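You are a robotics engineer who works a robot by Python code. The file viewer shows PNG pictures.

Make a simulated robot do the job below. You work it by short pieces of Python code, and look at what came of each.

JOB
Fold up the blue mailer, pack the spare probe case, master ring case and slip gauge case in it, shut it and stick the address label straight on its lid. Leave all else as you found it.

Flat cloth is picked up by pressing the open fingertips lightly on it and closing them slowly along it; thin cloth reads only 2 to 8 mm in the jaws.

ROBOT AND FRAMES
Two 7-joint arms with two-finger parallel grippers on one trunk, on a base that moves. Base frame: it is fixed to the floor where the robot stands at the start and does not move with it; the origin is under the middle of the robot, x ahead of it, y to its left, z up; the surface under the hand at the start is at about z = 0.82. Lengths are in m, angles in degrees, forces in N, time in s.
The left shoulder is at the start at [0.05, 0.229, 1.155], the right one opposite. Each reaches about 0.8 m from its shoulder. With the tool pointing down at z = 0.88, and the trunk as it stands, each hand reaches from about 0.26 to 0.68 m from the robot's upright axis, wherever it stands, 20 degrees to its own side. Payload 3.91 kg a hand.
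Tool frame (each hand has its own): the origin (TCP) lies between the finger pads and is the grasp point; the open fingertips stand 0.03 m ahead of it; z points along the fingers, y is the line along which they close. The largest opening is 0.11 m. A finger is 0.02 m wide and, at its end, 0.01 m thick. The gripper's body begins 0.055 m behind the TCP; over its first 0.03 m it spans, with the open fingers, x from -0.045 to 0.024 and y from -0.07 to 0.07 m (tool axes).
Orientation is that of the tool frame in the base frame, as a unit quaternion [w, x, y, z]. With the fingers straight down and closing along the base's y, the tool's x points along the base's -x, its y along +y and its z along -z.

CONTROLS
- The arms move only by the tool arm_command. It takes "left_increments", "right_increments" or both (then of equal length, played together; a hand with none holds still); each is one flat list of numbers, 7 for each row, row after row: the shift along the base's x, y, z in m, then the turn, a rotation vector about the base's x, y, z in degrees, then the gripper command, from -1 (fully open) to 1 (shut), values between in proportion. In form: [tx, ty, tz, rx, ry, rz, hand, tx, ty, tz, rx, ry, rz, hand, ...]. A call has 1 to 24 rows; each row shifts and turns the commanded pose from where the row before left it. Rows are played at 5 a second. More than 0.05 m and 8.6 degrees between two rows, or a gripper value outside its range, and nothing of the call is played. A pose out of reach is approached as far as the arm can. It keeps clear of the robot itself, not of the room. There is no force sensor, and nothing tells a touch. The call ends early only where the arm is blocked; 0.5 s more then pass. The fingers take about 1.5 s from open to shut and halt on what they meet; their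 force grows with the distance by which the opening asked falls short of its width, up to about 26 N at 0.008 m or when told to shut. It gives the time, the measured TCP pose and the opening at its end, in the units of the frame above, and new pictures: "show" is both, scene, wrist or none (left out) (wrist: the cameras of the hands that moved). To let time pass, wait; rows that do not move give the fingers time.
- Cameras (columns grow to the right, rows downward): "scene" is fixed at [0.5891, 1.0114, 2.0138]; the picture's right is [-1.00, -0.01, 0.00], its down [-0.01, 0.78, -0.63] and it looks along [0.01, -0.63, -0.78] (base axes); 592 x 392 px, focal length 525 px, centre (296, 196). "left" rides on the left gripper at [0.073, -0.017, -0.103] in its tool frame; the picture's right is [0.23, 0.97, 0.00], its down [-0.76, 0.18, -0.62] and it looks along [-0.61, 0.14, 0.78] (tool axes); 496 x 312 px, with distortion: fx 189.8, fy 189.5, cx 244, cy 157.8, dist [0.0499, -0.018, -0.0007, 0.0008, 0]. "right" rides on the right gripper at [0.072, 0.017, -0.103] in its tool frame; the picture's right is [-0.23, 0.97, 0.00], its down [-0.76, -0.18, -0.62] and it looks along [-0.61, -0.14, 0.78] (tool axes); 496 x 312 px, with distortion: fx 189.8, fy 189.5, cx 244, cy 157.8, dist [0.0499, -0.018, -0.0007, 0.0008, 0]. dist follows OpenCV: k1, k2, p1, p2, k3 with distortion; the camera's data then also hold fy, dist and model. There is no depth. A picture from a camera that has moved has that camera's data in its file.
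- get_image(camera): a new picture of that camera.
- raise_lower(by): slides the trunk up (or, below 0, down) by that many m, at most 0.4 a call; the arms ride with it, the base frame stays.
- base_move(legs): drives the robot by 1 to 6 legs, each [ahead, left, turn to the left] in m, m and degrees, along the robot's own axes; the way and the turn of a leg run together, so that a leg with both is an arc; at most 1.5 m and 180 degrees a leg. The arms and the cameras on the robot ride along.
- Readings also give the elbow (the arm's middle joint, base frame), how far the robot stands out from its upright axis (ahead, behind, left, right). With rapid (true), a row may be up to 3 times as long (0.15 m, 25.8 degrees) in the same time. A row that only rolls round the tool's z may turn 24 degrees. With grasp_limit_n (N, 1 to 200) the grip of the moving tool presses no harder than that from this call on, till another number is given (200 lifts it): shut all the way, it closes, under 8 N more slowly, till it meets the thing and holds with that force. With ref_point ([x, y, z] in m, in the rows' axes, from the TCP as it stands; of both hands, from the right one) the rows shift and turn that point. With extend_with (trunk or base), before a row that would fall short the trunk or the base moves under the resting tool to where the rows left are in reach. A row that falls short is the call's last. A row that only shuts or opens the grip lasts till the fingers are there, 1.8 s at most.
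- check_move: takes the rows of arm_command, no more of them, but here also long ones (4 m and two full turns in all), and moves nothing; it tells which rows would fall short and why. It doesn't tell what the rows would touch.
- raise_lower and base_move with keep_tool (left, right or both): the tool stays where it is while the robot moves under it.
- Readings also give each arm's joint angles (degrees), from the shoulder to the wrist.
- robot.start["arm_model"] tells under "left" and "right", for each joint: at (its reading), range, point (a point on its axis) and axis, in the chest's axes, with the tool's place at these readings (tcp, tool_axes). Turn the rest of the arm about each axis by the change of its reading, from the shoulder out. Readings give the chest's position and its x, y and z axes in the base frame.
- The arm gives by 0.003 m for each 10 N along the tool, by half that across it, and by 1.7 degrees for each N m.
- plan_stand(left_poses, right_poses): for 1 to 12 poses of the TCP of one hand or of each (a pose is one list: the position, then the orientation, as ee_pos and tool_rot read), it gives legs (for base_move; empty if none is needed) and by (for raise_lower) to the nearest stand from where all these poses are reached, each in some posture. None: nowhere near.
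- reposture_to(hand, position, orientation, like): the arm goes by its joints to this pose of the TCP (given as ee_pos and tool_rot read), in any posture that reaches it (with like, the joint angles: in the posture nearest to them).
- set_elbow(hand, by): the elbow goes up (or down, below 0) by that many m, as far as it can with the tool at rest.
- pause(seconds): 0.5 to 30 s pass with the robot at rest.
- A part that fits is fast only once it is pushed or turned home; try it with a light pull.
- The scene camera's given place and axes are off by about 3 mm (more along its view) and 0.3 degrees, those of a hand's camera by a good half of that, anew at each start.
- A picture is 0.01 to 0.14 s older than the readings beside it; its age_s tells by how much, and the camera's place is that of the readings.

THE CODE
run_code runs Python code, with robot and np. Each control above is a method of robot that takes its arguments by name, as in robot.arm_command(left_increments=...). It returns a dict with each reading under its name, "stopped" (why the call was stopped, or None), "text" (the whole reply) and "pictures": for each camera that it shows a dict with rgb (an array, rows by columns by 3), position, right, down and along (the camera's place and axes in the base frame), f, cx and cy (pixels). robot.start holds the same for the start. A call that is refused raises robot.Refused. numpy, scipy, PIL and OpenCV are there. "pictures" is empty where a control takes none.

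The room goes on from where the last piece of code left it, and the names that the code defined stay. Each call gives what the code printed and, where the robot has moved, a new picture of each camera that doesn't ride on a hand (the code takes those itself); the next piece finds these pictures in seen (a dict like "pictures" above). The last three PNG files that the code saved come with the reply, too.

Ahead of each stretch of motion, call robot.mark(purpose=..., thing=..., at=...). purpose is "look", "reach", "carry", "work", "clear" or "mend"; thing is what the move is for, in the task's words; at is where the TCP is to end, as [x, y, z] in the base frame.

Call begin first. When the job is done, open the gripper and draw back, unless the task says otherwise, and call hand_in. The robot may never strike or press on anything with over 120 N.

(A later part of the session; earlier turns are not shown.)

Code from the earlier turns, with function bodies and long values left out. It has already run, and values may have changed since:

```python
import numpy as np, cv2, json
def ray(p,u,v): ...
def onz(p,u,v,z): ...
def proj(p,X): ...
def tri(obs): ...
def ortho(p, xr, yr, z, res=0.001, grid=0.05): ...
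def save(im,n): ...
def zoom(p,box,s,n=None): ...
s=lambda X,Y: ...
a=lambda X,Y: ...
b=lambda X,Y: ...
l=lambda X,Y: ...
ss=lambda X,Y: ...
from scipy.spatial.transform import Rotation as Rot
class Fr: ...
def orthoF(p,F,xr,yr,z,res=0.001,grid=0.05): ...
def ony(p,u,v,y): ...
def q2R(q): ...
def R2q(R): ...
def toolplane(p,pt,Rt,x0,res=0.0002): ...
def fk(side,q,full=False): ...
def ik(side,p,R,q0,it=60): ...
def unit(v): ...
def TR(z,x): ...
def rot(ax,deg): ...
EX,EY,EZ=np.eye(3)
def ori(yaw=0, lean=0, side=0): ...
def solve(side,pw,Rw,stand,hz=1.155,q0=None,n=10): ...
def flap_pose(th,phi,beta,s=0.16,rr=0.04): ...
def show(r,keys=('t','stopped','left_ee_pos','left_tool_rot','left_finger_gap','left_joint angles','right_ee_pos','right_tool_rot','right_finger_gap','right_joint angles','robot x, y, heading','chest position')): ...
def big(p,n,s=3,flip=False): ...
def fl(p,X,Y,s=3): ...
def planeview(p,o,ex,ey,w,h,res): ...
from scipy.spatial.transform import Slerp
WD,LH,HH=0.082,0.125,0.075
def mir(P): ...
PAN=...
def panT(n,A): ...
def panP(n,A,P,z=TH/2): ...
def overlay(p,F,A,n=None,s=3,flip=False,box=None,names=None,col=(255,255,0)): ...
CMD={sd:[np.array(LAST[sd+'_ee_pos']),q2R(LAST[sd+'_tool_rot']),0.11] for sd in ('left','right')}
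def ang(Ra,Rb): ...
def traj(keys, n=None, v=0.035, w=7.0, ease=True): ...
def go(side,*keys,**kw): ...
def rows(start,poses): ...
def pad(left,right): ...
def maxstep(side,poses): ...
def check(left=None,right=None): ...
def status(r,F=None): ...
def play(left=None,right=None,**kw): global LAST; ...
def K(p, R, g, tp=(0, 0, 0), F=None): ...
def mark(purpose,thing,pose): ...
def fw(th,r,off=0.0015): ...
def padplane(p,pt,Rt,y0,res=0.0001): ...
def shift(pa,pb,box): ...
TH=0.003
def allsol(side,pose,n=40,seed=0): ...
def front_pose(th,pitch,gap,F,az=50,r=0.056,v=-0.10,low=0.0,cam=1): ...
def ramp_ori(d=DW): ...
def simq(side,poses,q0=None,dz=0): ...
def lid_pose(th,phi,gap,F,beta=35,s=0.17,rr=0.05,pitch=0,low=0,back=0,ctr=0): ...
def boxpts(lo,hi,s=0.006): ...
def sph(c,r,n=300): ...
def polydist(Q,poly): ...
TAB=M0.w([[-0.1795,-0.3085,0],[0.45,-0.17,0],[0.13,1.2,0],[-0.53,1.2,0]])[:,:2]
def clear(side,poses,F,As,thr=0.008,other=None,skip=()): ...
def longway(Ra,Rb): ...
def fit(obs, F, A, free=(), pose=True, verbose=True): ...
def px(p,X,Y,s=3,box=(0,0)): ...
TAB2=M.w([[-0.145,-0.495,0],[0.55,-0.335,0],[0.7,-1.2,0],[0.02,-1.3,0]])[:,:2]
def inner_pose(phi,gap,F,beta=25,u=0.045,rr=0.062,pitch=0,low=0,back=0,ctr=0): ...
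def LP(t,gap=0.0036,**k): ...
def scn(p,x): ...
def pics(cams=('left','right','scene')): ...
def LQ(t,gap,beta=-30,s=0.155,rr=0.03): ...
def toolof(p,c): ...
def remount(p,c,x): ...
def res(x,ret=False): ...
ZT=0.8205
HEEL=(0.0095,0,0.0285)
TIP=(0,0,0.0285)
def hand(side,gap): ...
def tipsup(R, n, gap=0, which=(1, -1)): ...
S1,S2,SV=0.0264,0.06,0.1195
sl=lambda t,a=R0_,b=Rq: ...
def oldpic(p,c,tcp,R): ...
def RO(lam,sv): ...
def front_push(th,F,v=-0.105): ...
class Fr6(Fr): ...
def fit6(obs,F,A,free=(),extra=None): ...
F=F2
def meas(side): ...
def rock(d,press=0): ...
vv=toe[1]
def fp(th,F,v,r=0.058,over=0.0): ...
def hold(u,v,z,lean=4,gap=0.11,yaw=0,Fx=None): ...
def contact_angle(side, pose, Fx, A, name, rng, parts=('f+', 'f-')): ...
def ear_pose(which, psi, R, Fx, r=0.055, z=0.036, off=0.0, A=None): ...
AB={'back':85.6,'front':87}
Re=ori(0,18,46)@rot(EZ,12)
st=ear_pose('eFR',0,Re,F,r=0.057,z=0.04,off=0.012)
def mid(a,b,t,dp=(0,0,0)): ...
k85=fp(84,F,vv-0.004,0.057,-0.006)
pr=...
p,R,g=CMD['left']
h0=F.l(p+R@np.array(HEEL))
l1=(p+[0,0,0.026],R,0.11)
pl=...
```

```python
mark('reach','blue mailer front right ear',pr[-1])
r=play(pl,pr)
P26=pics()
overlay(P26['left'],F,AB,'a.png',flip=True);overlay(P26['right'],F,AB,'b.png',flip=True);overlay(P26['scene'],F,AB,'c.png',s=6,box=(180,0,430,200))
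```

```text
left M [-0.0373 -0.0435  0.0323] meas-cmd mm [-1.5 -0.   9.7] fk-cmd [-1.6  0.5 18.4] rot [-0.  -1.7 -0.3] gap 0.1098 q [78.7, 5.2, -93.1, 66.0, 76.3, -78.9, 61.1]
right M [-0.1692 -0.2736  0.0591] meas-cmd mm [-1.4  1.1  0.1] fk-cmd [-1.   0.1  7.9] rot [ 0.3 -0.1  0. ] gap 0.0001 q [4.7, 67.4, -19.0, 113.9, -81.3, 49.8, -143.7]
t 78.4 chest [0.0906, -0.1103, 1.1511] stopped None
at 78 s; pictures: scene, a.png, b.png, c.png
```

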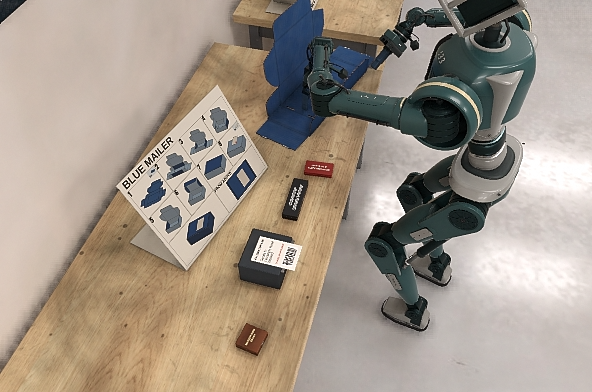

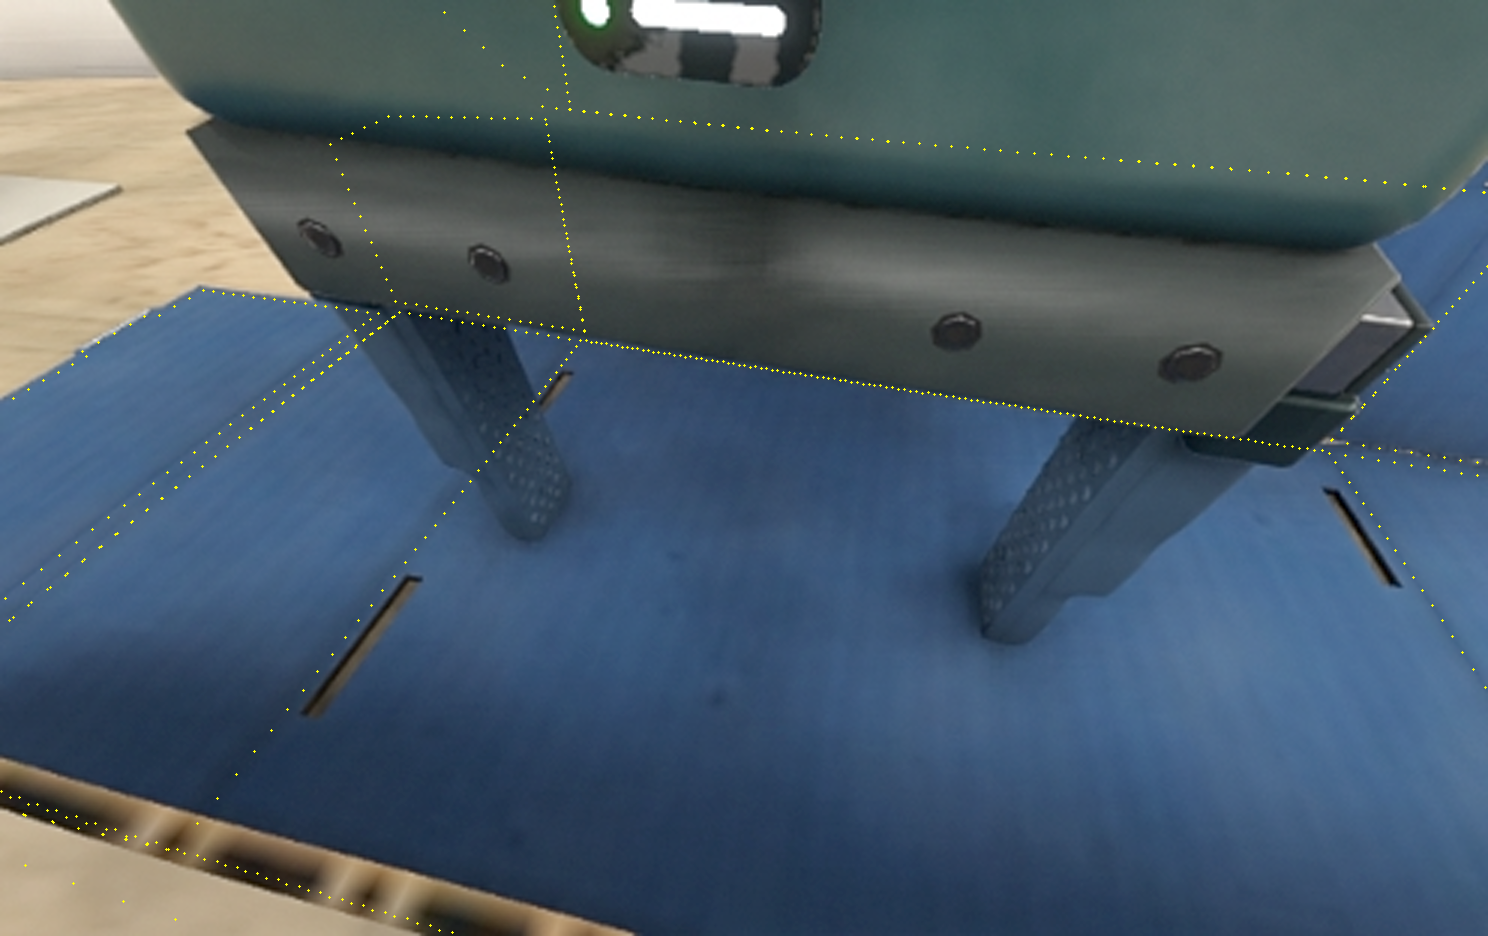

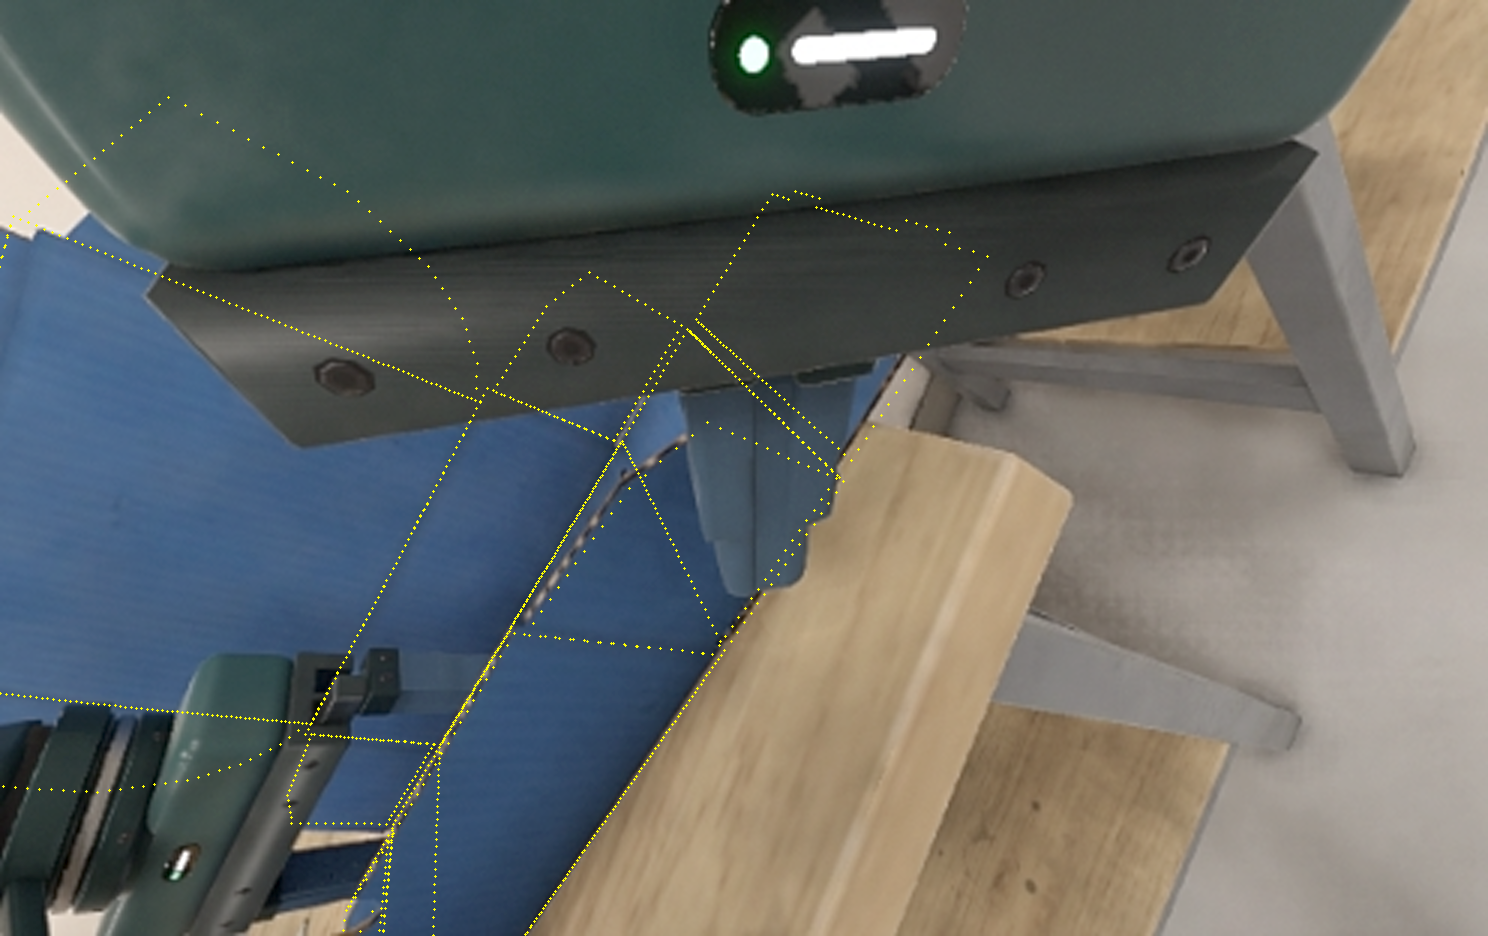

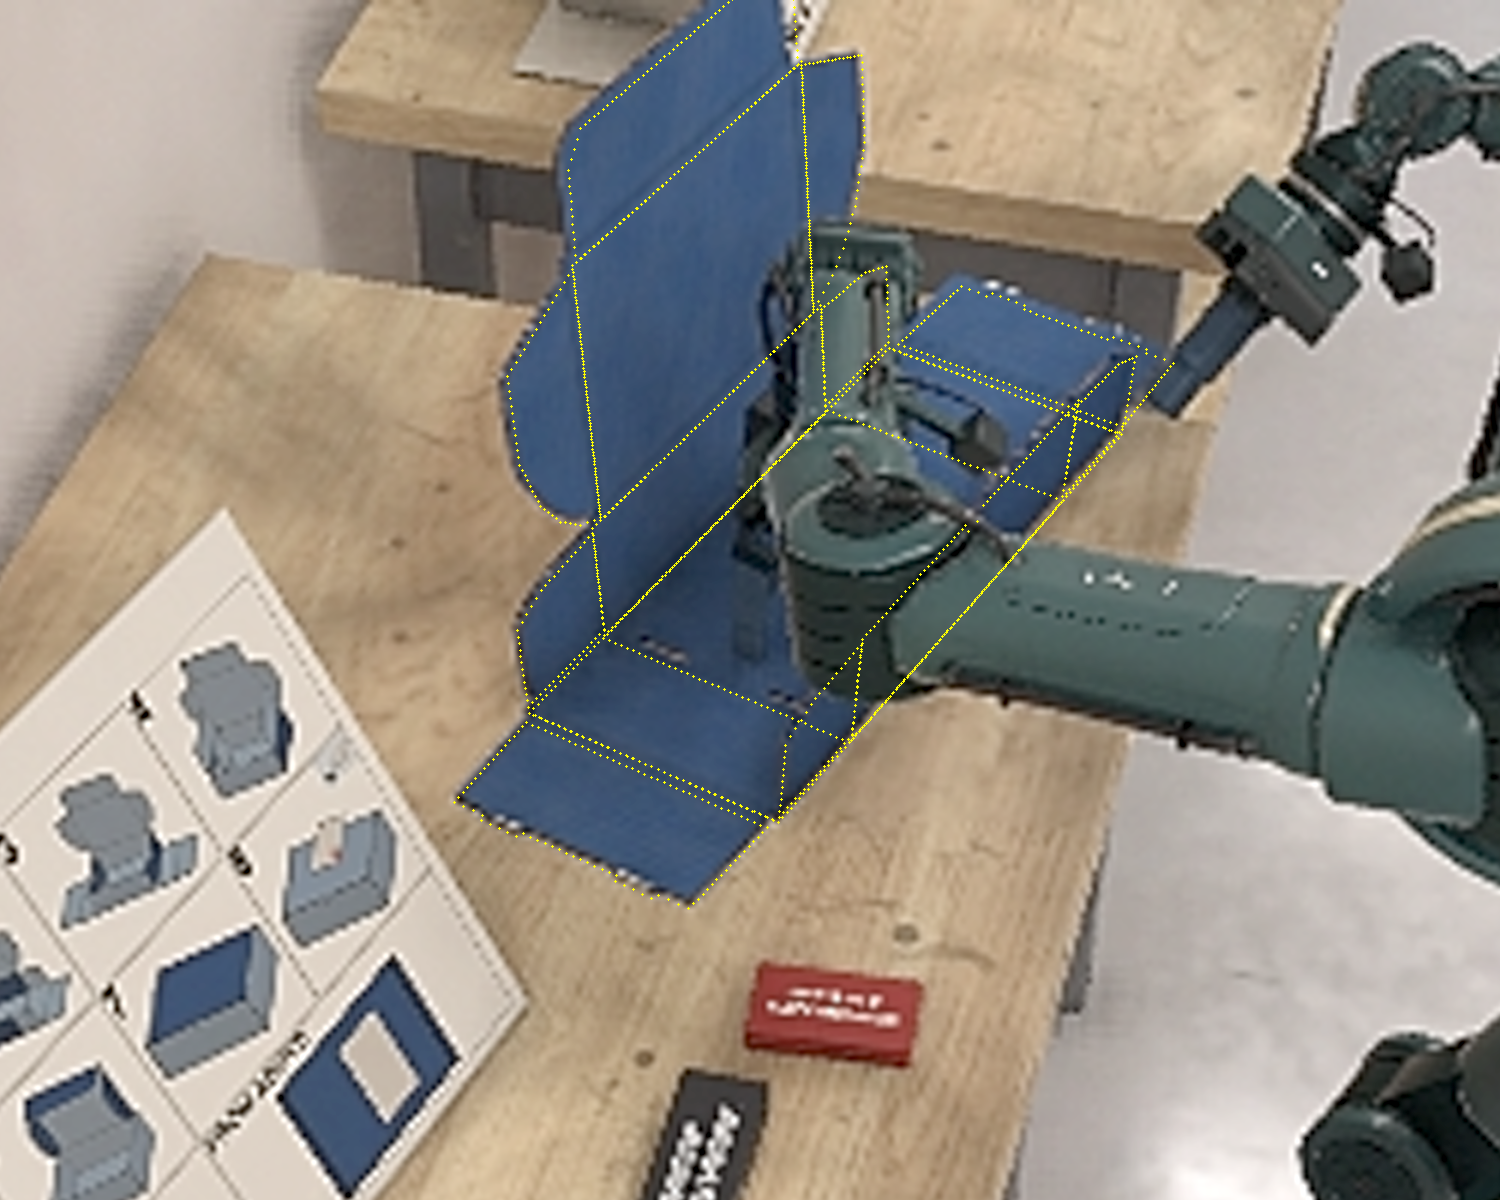

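```python
AB={'back':85,'front':90}
ks=[ear_pose('eFR',a,Re,F,r=0.056,z=0.032,off=-0.001) for a in (0,22,45,68,90,112,135)]
p1=traj([tuple(CMD['right'])]+ks,n=12,v=0.02)
kb0=ear_pose('eBR',0,Re,F,r=0.06,z=0.034,off=0.02)
def tipk(u,v,z,R=None,g=0): return K([u,v,z],Re if R is None else R,g,TIP,F)
p2=traj([p1[-1],ear_pose('eFR',105,Re,F,r=0.056,z=0.034),tipk(-0.018,-0.15,0.04),tipk(0.02,-0.195,0.042)],n=6,v=0.03)
pr=p1+[p1[-1]]+p2
check(None,pr)
clear('right',pr,F,AB,thr=0.008,other=[meas('left')],skip=('eFR',))
mark('work','blue mailer front right ear',p1[-1])
r=play(None,pr)
P27=pics(); AB['eFR']=90
overlay(P27['left'],F,AB,'a.png',flip=True);overlay(P27['right'],F,AB,'b.png',flip=True);overlay(P27['scene'],F,AB,'c.png',s=6,box=(180,0,430,200))
```

```text
19 rows {'right': (np.float64(0.0279), np.float64(0.0))}
every row is in reach
   right clear
left M [-0.0371 -0.0436  0.0323] meas-cmd mm [-1.4 -0.1  9.7] fk-cmd [-1.4  0.7 18.3] rot [-0.3 -1.6 -0.1] gap 0.1098 q [78.7, 5.2, -93.1, 65.9, 76.4, -78.9, 61.1]
right M [-0.0412 -0.2984  0.0611] meas-cmd mm [-0.2 -0.2  0.3] fk-cmd [-0.8 -0.5  8.6] rot [ 0.3 -0.2  0.4] gap 0.0001 q [33.8, 48.8, -29.6, 83.5, -85.0, 66.4, -151.8]
t 82.6 chest [0.0906, -0.1103, 1.1509] stopped None
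at 83 s; pictures: scene, a.png, b.png, c.png
```

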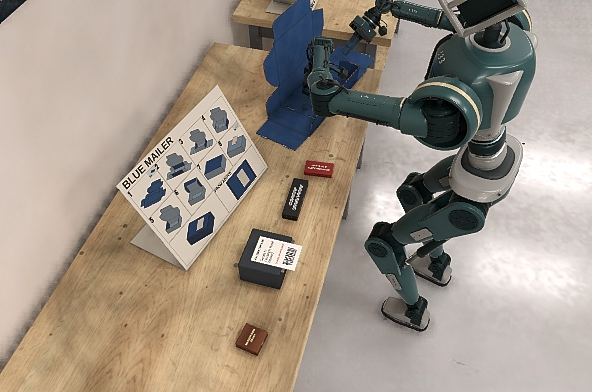

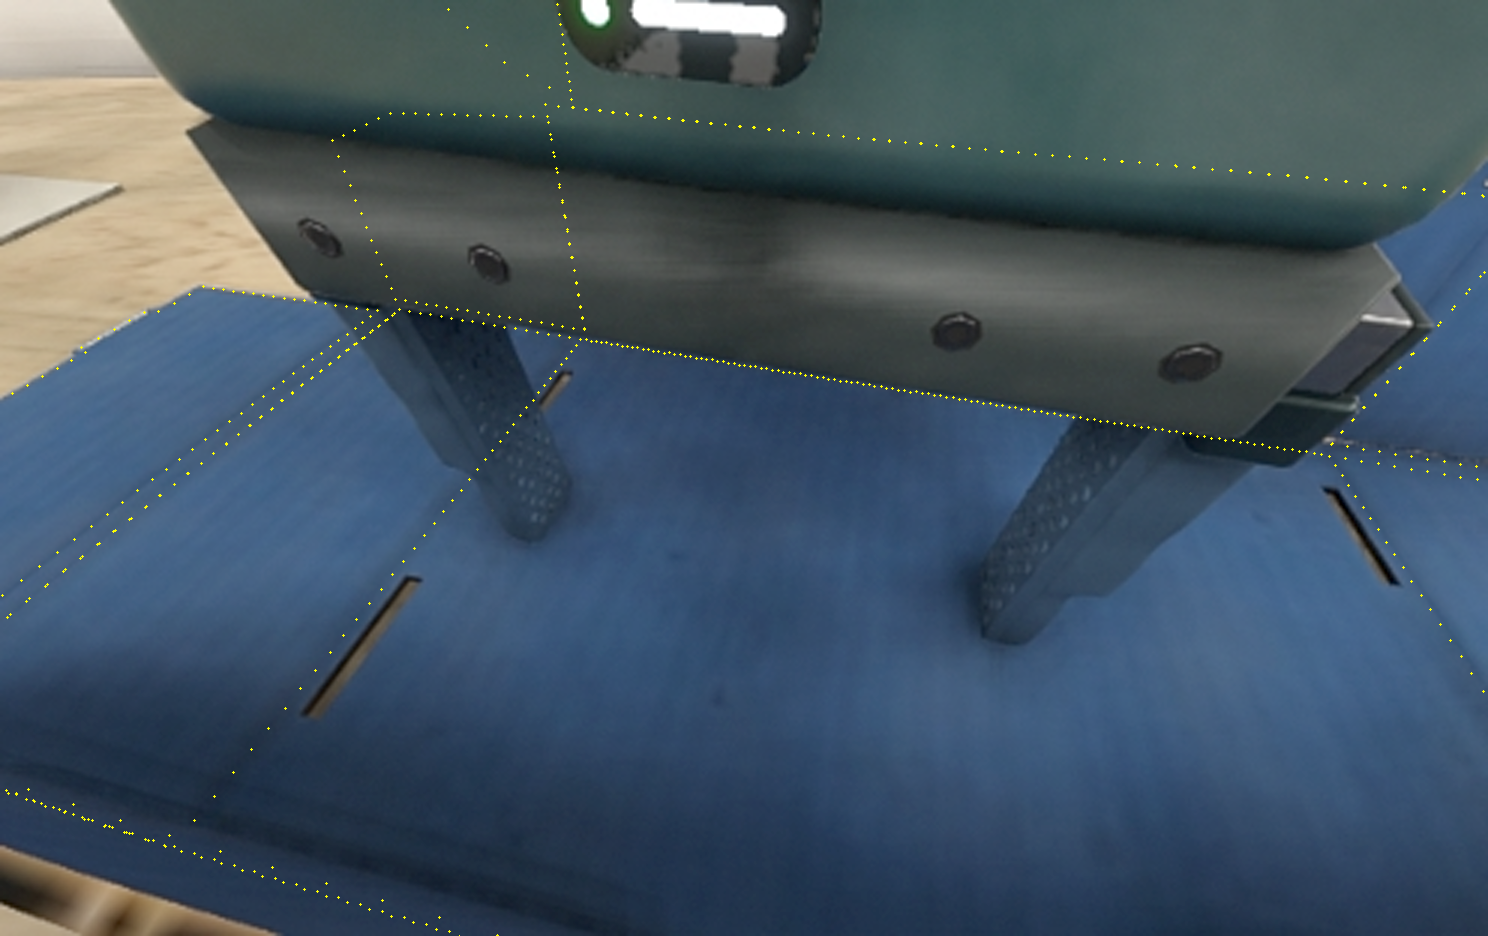

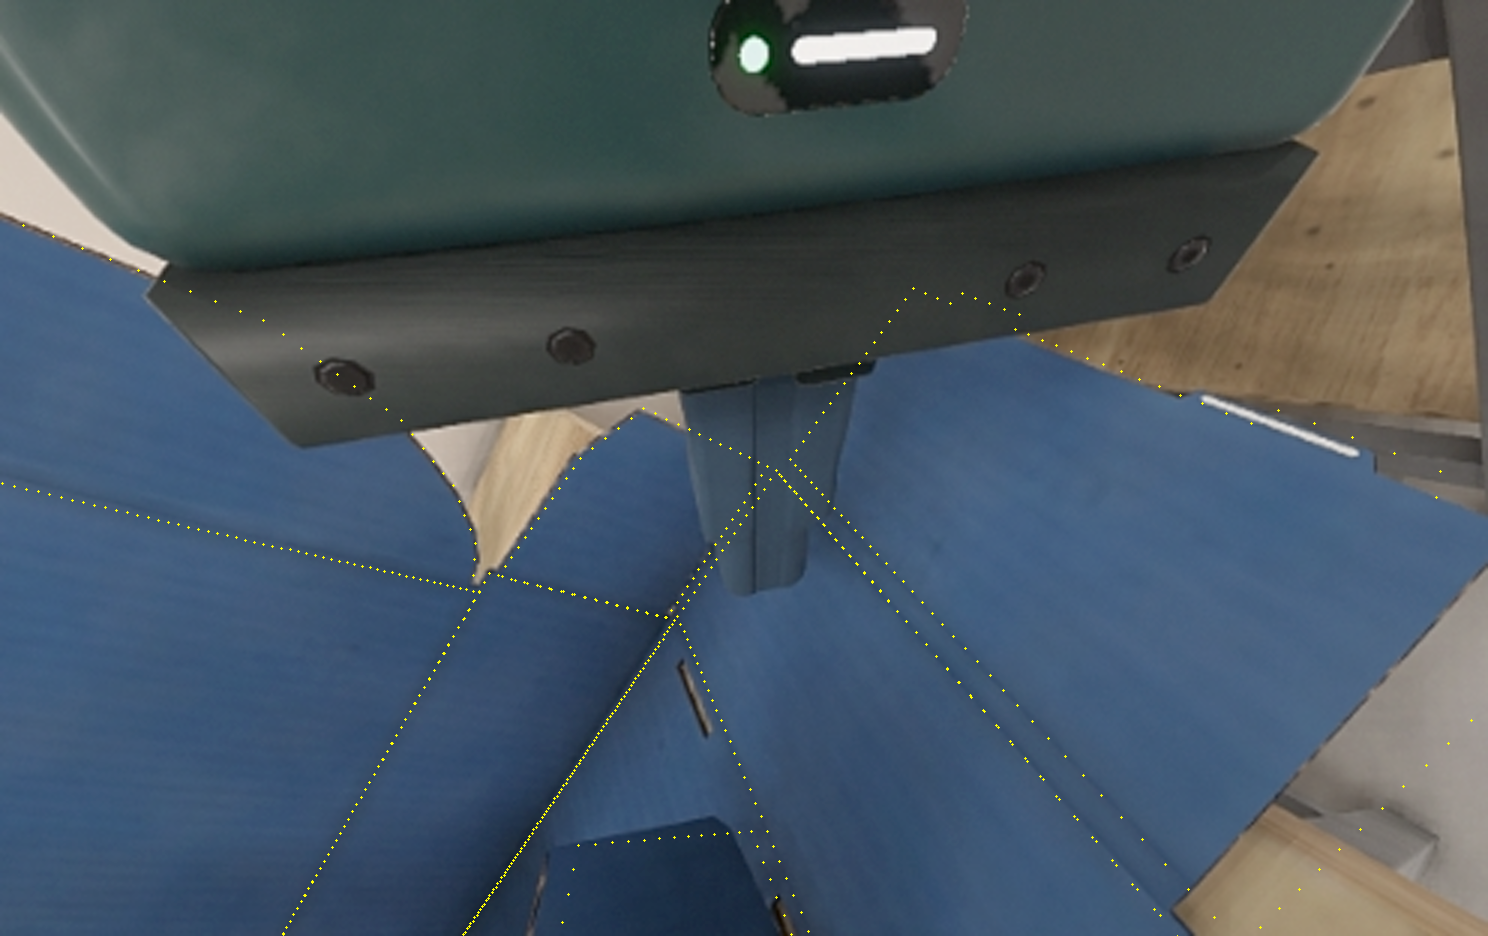

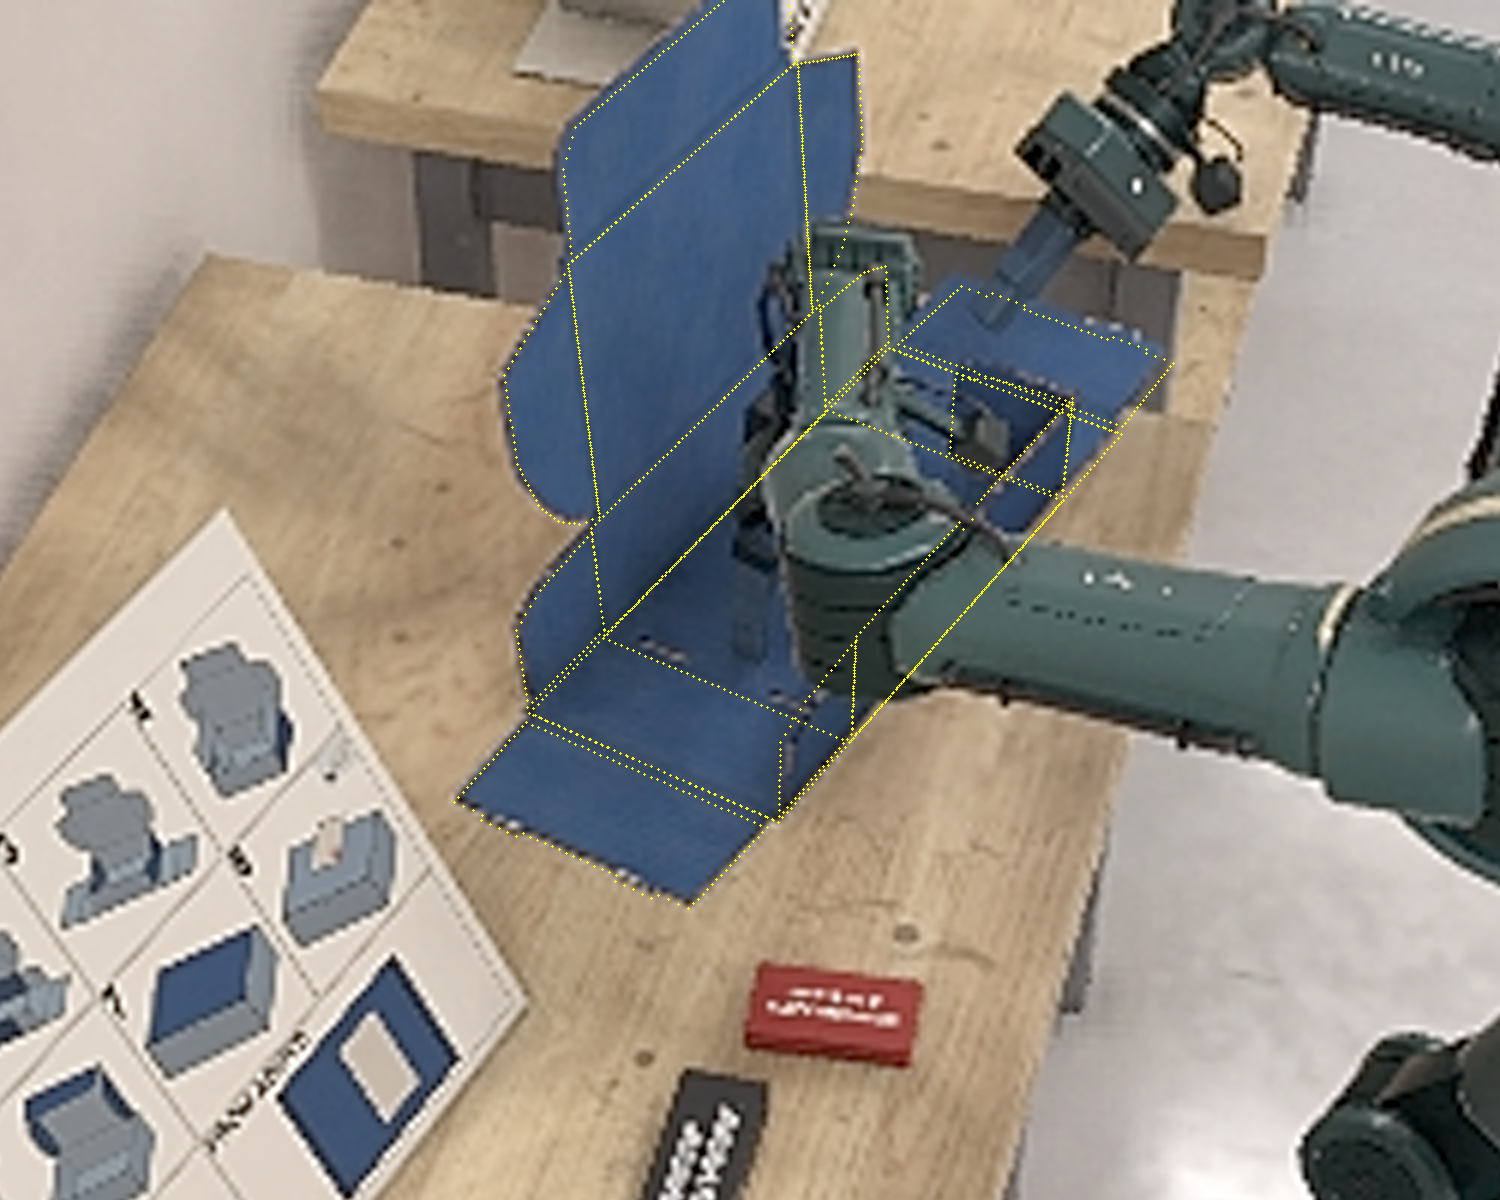

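```python
pR=P27['right']; pL=P27['left']
obs=[fl(pR,714,818)+('eFR',(-0.086,-0.2),0),fl(pR,553,848)+('eFR',(-0.14,-0.2),0),fl(pR,683,662)+('base',(S2,-SV)),fl(pR,708,736)+('base',(S1,-SV)),fl(pR,641,409)+('eBR',(0.14,-0.2)),
fl(pL,413,578)+('base',(-S1,SV)),fl(pL,314,714)+('base',(-S2,SV)),fl(pL,1331,489)+('base',(S2,-SV)),fl(pL,1396,585)+('base',(S1,-SV)),fl(pL,200,287)+('iL',(0.0755,0.2806))]
F3,A3=fit(obs,F,AB,free=('front','eFR','back'))
save(np.ascontiguousarray(overlay(pR,F3,A3,None,flip=True,names=[])),'a.png')
for X,Y in ((1178,912),(1488,562),(1375,470),(1372,452),(1185,396),(1030,343)):
    print(F3.l(onz(*fl(pR,X,Y),ZT+TH)).round(4))
```

```text
in M: [-0.0338 -0.0833  0.    ] dyaw -3.01 {'front': np.float64(84.2), 'eFR': np.float64(91.6), 'back': np.float64(89.8)} res mm [2.3 1.8 1.5 1.5 0.6 0.4 0.7 0.5 0.9 0.2]
[-0.0788 -0.2028  0.003 ]
[-0.0746 -0.2744  0.003 ]
[-0.0574 -0.2806  0.003 ]
[-0.0554 -0.2831  0.003 ]
[-0.0259 -0.2808  0.003 ]
[ 0.0139 -0.2794  0.003 ]
at 83 s; pictures: a.png
```

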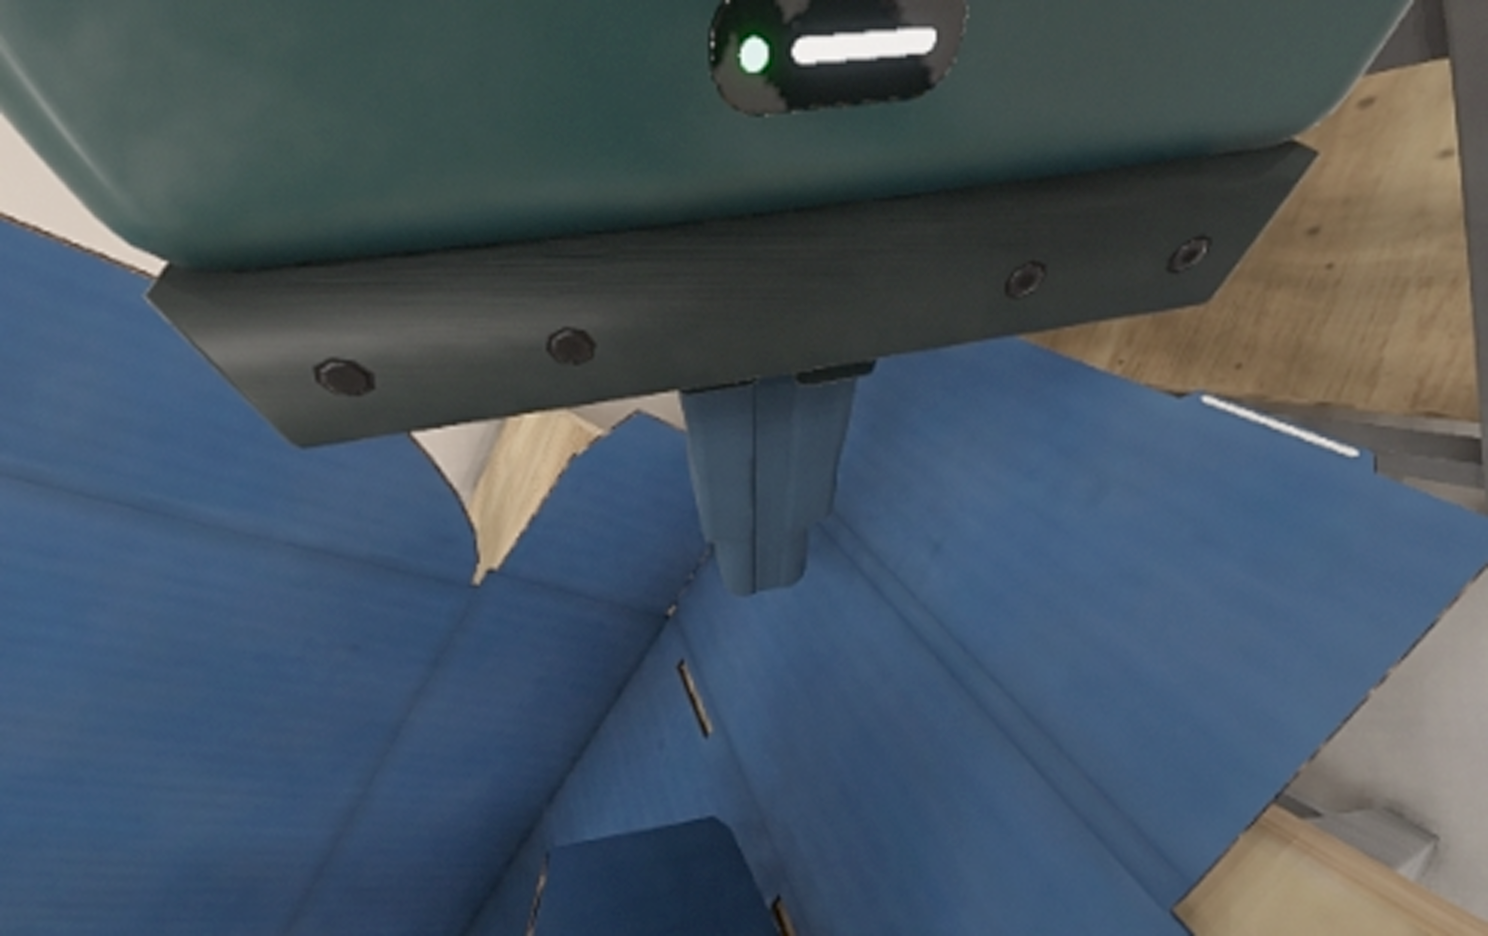

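```python
F=F3; AB.update(front=84,eFR=89,back=85)
def mind(side,pose,Fx,A,names,parts=None):
    p,R,g=pose; H=hand(side,g); W=np.vstack([H[k] for k in (parts or H)])@R.T+p; Lc=Fx.l(W); out=[]
    for n in names:
        if n in('table','table2'):
            tb=TAB if n=='table' else TAB2; out.append(np.hypot(polydist(W[:,:2],tb),np.maximum(W[:,2]-ZT,0)).min())
        else:
            Rn,tn=panT(n,A); Q=(Lc-tn)@Rn; out.append(np.hypot(polydist(Q[:,:2],PAN[n][3]),Q[:,2]-TH/2).min()-TH/2)
    return np.array(out)
print(F.l(np.c_[TAB2,np.full(len(TAB2),ZT)]).round(3)); print(F.l(np.c_[TAB,np.full(len(TAB),ZT)]).round(3))
def entry(R,u0,depth,margin=0.008,sv=-1):
    z=R[:,2]; n=np.cross(z,EX); n*=np.sign(n[2]); n/=np.linalg.norm(n)
    hw=max(abs(n@R[:,0])*0.012+abs(n@R[:,1])*0.0135,0)
    return K(np.array([u0,sv*0.283,0])-(hw+margin)*n+depth*z,R,0,TIP,F)
for lean in (15,28,40):
  for side in (50,62):
    for roll in (12,40):
      R_=ori(0,lean,side)@rot(EZ,roll); ks=[entry(R_,-0.03,d) for d in (-0.02,0,0.015,0.03)]
      print(lean,side,roll,np.min([mind('right',k,F,AB,['iR','table','table2']) for k in ks],0).round(3),simq('right',ks)[-1][:2])
```

```text
[[-0.089 -0.417  0.   ]
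 [ 0.596 -0.221  0.   ]
 [ 0.791 -1.077  0.   ]
 [ 0.118 -1.212  0.   ]]
[[-0.129 -0.234  0.   ]
 [ 0.492 -0.061  0.   ]
 [ 0.098  1.289  0.   ]
 [-0.561  1.254  0.   ]]
15 50 12 [0.006 0.059 0.   ] (array([  20.,   34.,    4.,   69., -101.,   88., -169.]), 0.0262)
15 50 40 [0.006 0.062 0.   ] (array([  28.,   49.,  -27.,   64.,  -73.,   72., -149.]), 0.0)
15 62 12 [0.007 0.054 0.   ] (array([  18.,   30.,   10.,   63.,  -96.,   92., -169.]), 0.0462)
15 62 40 [0.007 0.057 0.   ] (array([  29.,   45.,  -25.,   54.,  -64.,   78., -156.]), 0.0)
28 50 12 [0.006 0.062 0.   ] (array([  11.,   37.,    3.,   78.,  -95.,   71., -169.]), 0.0117)
28 50 40 [0.006 0.065 0.004] (array([  16.,   52.,  -21.,   76.,  -71.,   55., -148.]), 0.0)
28 62 12 [0.006 0.056 0.   ] (array([   9.,   39.,   -1.,   73.,  -80.,   68., -169.]), 0.0373)
28 62 40 [0.007 0.059 0.   ] (array([  16.,   48.,  -18.,   67.,  -60.,   61., -155.]), 0.0)
40 50 12 [0.006 0.062 0.006] (array([   3.,   40.,    0.,   85.,  -90.,   52., -169.]), 0.005)
40 50 40 [0.006 0.069 0.01 ] (array([   6.,   52.,  -16.,   83.,  -71.,   40., -148.]), 0.0)
40 62 12 [0.007 0.06  0.   ] (array([   2.,   35.,    4.,   80.,  -82.,   57., -169.]), 0.0328)
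40 62 40 [0.007 0.062 0.003] (array([   6.,   47.,  -12.,   76.,  -59.,   47., -155.]), 0.0)
at 83 s; pictures: none, as the robot has not moved
```

```python
for lean in (20,30,40):
  for side in (42,52):
    for roll in (20,45,70):
      R_=ori(0,lean,side)@rot(EZ,roll); ks=[entry(R_,-0.06,d) for d in (-0.02,0,0.015,0.03)]
      print(lean,side,roll,np.min([mind('right',k,F,AB,['iR','table','table2']) for k in ks],0).round(3),simq('right',ks)[-1][:2])
```

```text
20 42 20 [0.009 0.057 0.006] (array([  16.,   58.,  -24.,   82.,  -77.,   60., -161.]), 0.0)
20 42 45 [0.007 0.06  0.018] (array([  16.,   58.,  -25.,   82.,  -77.,   59., -137.]), 0.0)
20 42 70 [0.006 0.058 0.027] (array([  17.,   59.,  -26.,   82.,  -76.,   58., -111.]), 0.0)
20 52 20 [0.009 0.052 0.004] (array([  14.,   52.,  -18.,   76.,  -70.,   65., -168.]), 0.0)
20 52 45 [0.007 0.055 0.003] (array([  15.,   54.,  -22.,   75.,  -67.,   63., -144.]), 0.0)
20 52 70 [0.006 0.052 0.013] (array([  16.,   55.,  -23.,   76.,  -66.,   62., -119.]), 0.0)
30 42 20 [0.009 0.059 0.019] (array([   7.,   60.,  -20.,   89.,  -77.,   46., -161.]), 0.0)
30 42 45 [0.007 0.062 0.022] (array([   7.,   60.,  -21.,   88.,  -76.,   45., -136.]), 0.0)
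30 42 70 [0.006 0.06  0.033] (array([   8.,   61.,  -22.,   89.,  -76.,   45., -111.]), 0.0)
30 52 20 [0.008 0.054 0.013] (array([   5.,   52.,  -12.,   83.,  -71.,   53., -168.]), 0.0)
30 52 45 [0.007 0.058 0.014] (array([   6.,   56.,  -17.,   82.,  -66.,   50., -145.]), 0.0)
30 52 70 [0.006 0.054 0.019] (array([   7.,   57.,  -19.,   83.,  -64.,   49., -120.]), 0.0)
40 42 20 [0.009 0.062 0.031] (array([  -1.,   60.,  -17.,   94.,  -78.,   32., -160.]), 0.0)
40 42 45 [0.007 0.065 0.032] (array([  -0.,   61.,  -18.,   93.,  -77.,   31., -136.]), 0.0)
40 42 70 [0.006 0.062 0.038] (array([   0.,   62.,  -20.,   94.,  -76.,   30., -111.]), 0.0)
40 52 20 [0.008 0.057 0.019] (array([  -3.,   50.,   -6.,   88.,  -73.,   42., -167.]), 0.0)
40 52 45 [0.007 0.06  0.027] (array([  -2.,   55.,  -13.,   88.,  -65.,   37., -146.]), 0.0)
40 52 70 [0.007 0.056 0.026] (array([  -1.,   57.,  -15.,   89.,  -63.,   36., -122.]), 0.0)
at 83 s; pictures: none, as the robot has not moved
```

```python
ks=[ear_pose('eBR',a,Re,F,r=rr,z=0.032,off=-0.001) for a,rr in ((3,0.062),(24,0.059),(45,0.056),(68,0.056),(90,0.056),(112,0.056),(136,0.056))]
p0=[tuple(CMD['right']),tipk(0.07,-0.232,0.038),tipk(0.106,-0.228,0.036),tipk(0.116,-0.195,0.035)]
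pa=traj(p0+ks,n=19,v=0.02)
Rw=ori(0,30,43)@rot(EZ,28)
e0=entry(Rw,-0.055,-0.025)
pb=traj([pa[-1],ear_pose('eBR',105,Re,F,r=0.056,z=0.034),tipk(0.015,-0.16,0.042),mid(tipk(0.015,-0.16,0.042),e0,0.6,(0,0,0.012)),e0],n=10,v=0.03)
pr=pa+[pa[-1]]+pb
check(None,pa)
clear('right',pr[:7],F,AB,thr=0.008,other=[meas('left')])
clear('right',pr,F,AB,thr=0.01,other=[meas('left')],skip=('eBR',))
print([contact_angle('right',k,F,AB,'eBR',np.arange(160,-30,-2)) for k in pr])
print(np.round([F.l(k[0]+k[1]@np.array(TIP)) for k in pr],3).tolist())
```

```text
19 rows {'right': (np.float64(0.0201), np.float64(0.21))}
every row is in reach
   right clear
   right ('f-', 'iR') rows 27 - 27 min (27, 9)
[None, None, None, None, None, None, None, np.int64(-18), np.int64(-8), np.int64(10), np.int64(22), np.int64(36), np.int64(54), np.int64(70), np.int64(86), np.int64(102), np.int64(120), np.int64(132), np.int64(138), np.int64(138), np.int64(122), np.int64(96), np.int64(72), None, None, None, None, None, None, None]
[[0.019, -0.203, 0.042], [0.031, -0.214, 0.041], [0.046, -0.224, 0.04], [0.061, -0.23, 0.039], [0.076, -0.233, 0.038], [0.095, -0.232, 0.037], [0.109, -0.225, 0.036], [0.117, -0.206, 0.035], [0.113, -0.192, 0.035], [0.095, -0.186, 0.033], [0.078, -0.183, 0.034], [0.062, -0.177, 0.035], [0.048, -0.166, 0.037], [0.037, -0.153, 0.038], [0.03, -0.137, 0.038], [0.029, -0.12, 0.038], [0.032, -0.103, 0.038], [0.037, -0.093, 0.038], [0.04, -0.088, 0.037], [0.04, -0.088, 0.037], [0.035, -0.101, 0.039], [0.026, -0.126, 0.041], [0.016, -0.157, 0.042], [0.004, -0.185, 0.041], [-0.011, -0.213, 0.037], [-0.027, -0.24, 0.031], [-0.041, -0.266, 0.024], [-0.055, -0.292, 0.012], [-0.064, -0.309, 0.003], [-0.067, -0.316, -0.002]]
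at 83 s; pictures: scene
```

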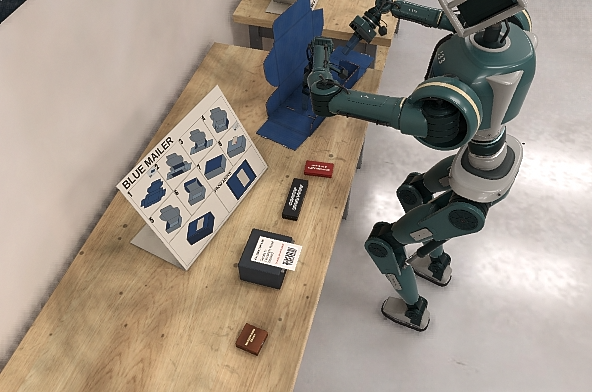

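```python
mark('work','blue mailer back right ear',pa[-1])
r=play(None,pa+[pa[-1]])
mark('reach','blue mailer right side wall',pb[-1])
r=play(None,pb)
P28=pics(); AB['eBR']=90
overlay(P28['left'],F,AB,'a.png',flip=True);overlay(P28['right'],F,AB,'b.png',flip=True);overlay(P28['scene'],F,AB,'c.png',s=6,box=(180,0,430,200))
```

```text
left M [-0.0372 -0.0435  0.0323] meas-cmd mm [-1.4 -0.1  9.7] fk-cmd [-1.   0.9 17.5] rot [-0.1 -1.7 -0.3] gap 0.1098 q [78.6, 5.2, -93.1, 65.8, 76.3, -78.8, 61.0]
right M [-0.0097 -0.1924  0.0574] meas-cmd mm [-1.7  0.1  1.3] fk-cmd [-1.5 -0.7  6.8] rot [ 0.4 -0.2 -0.1] gap 0.0001 q [40.2, 36.4, -37.2, 82.7, -96.7, 62.8, -141.3]
t 86.8 chest [0.0914, -0.1099, 1.1512] stopped None
left M [-0.0372 -0.0435  0.0323] meas-cmd mm [-1.4 -0.1  9.7] fk-cmd [-1.6  0.8 17.5] rot [-0.1 -1.7 -0.3] gap 0.1098 q [78.6, 5.2, -93.1, 65.9, 76.3, -78.9, 61.1]
right M [-0.1337 -0.412   0.016 ] meas-cmd mm [-0.7 -0.2 -0.5] fk-cmd [-0.5 -0.2  6.8] rot [0.4 0.  0.1] gap 0.0001 q [-3.3, 64.9, -8.1, 91.7, -69.8, 49.3, -155.8]
t 89.3 chest [0.0915, -0.1098, 1.1509] stopped None
at 89 s; pictures: scene, a.png, b.png, c.png
```

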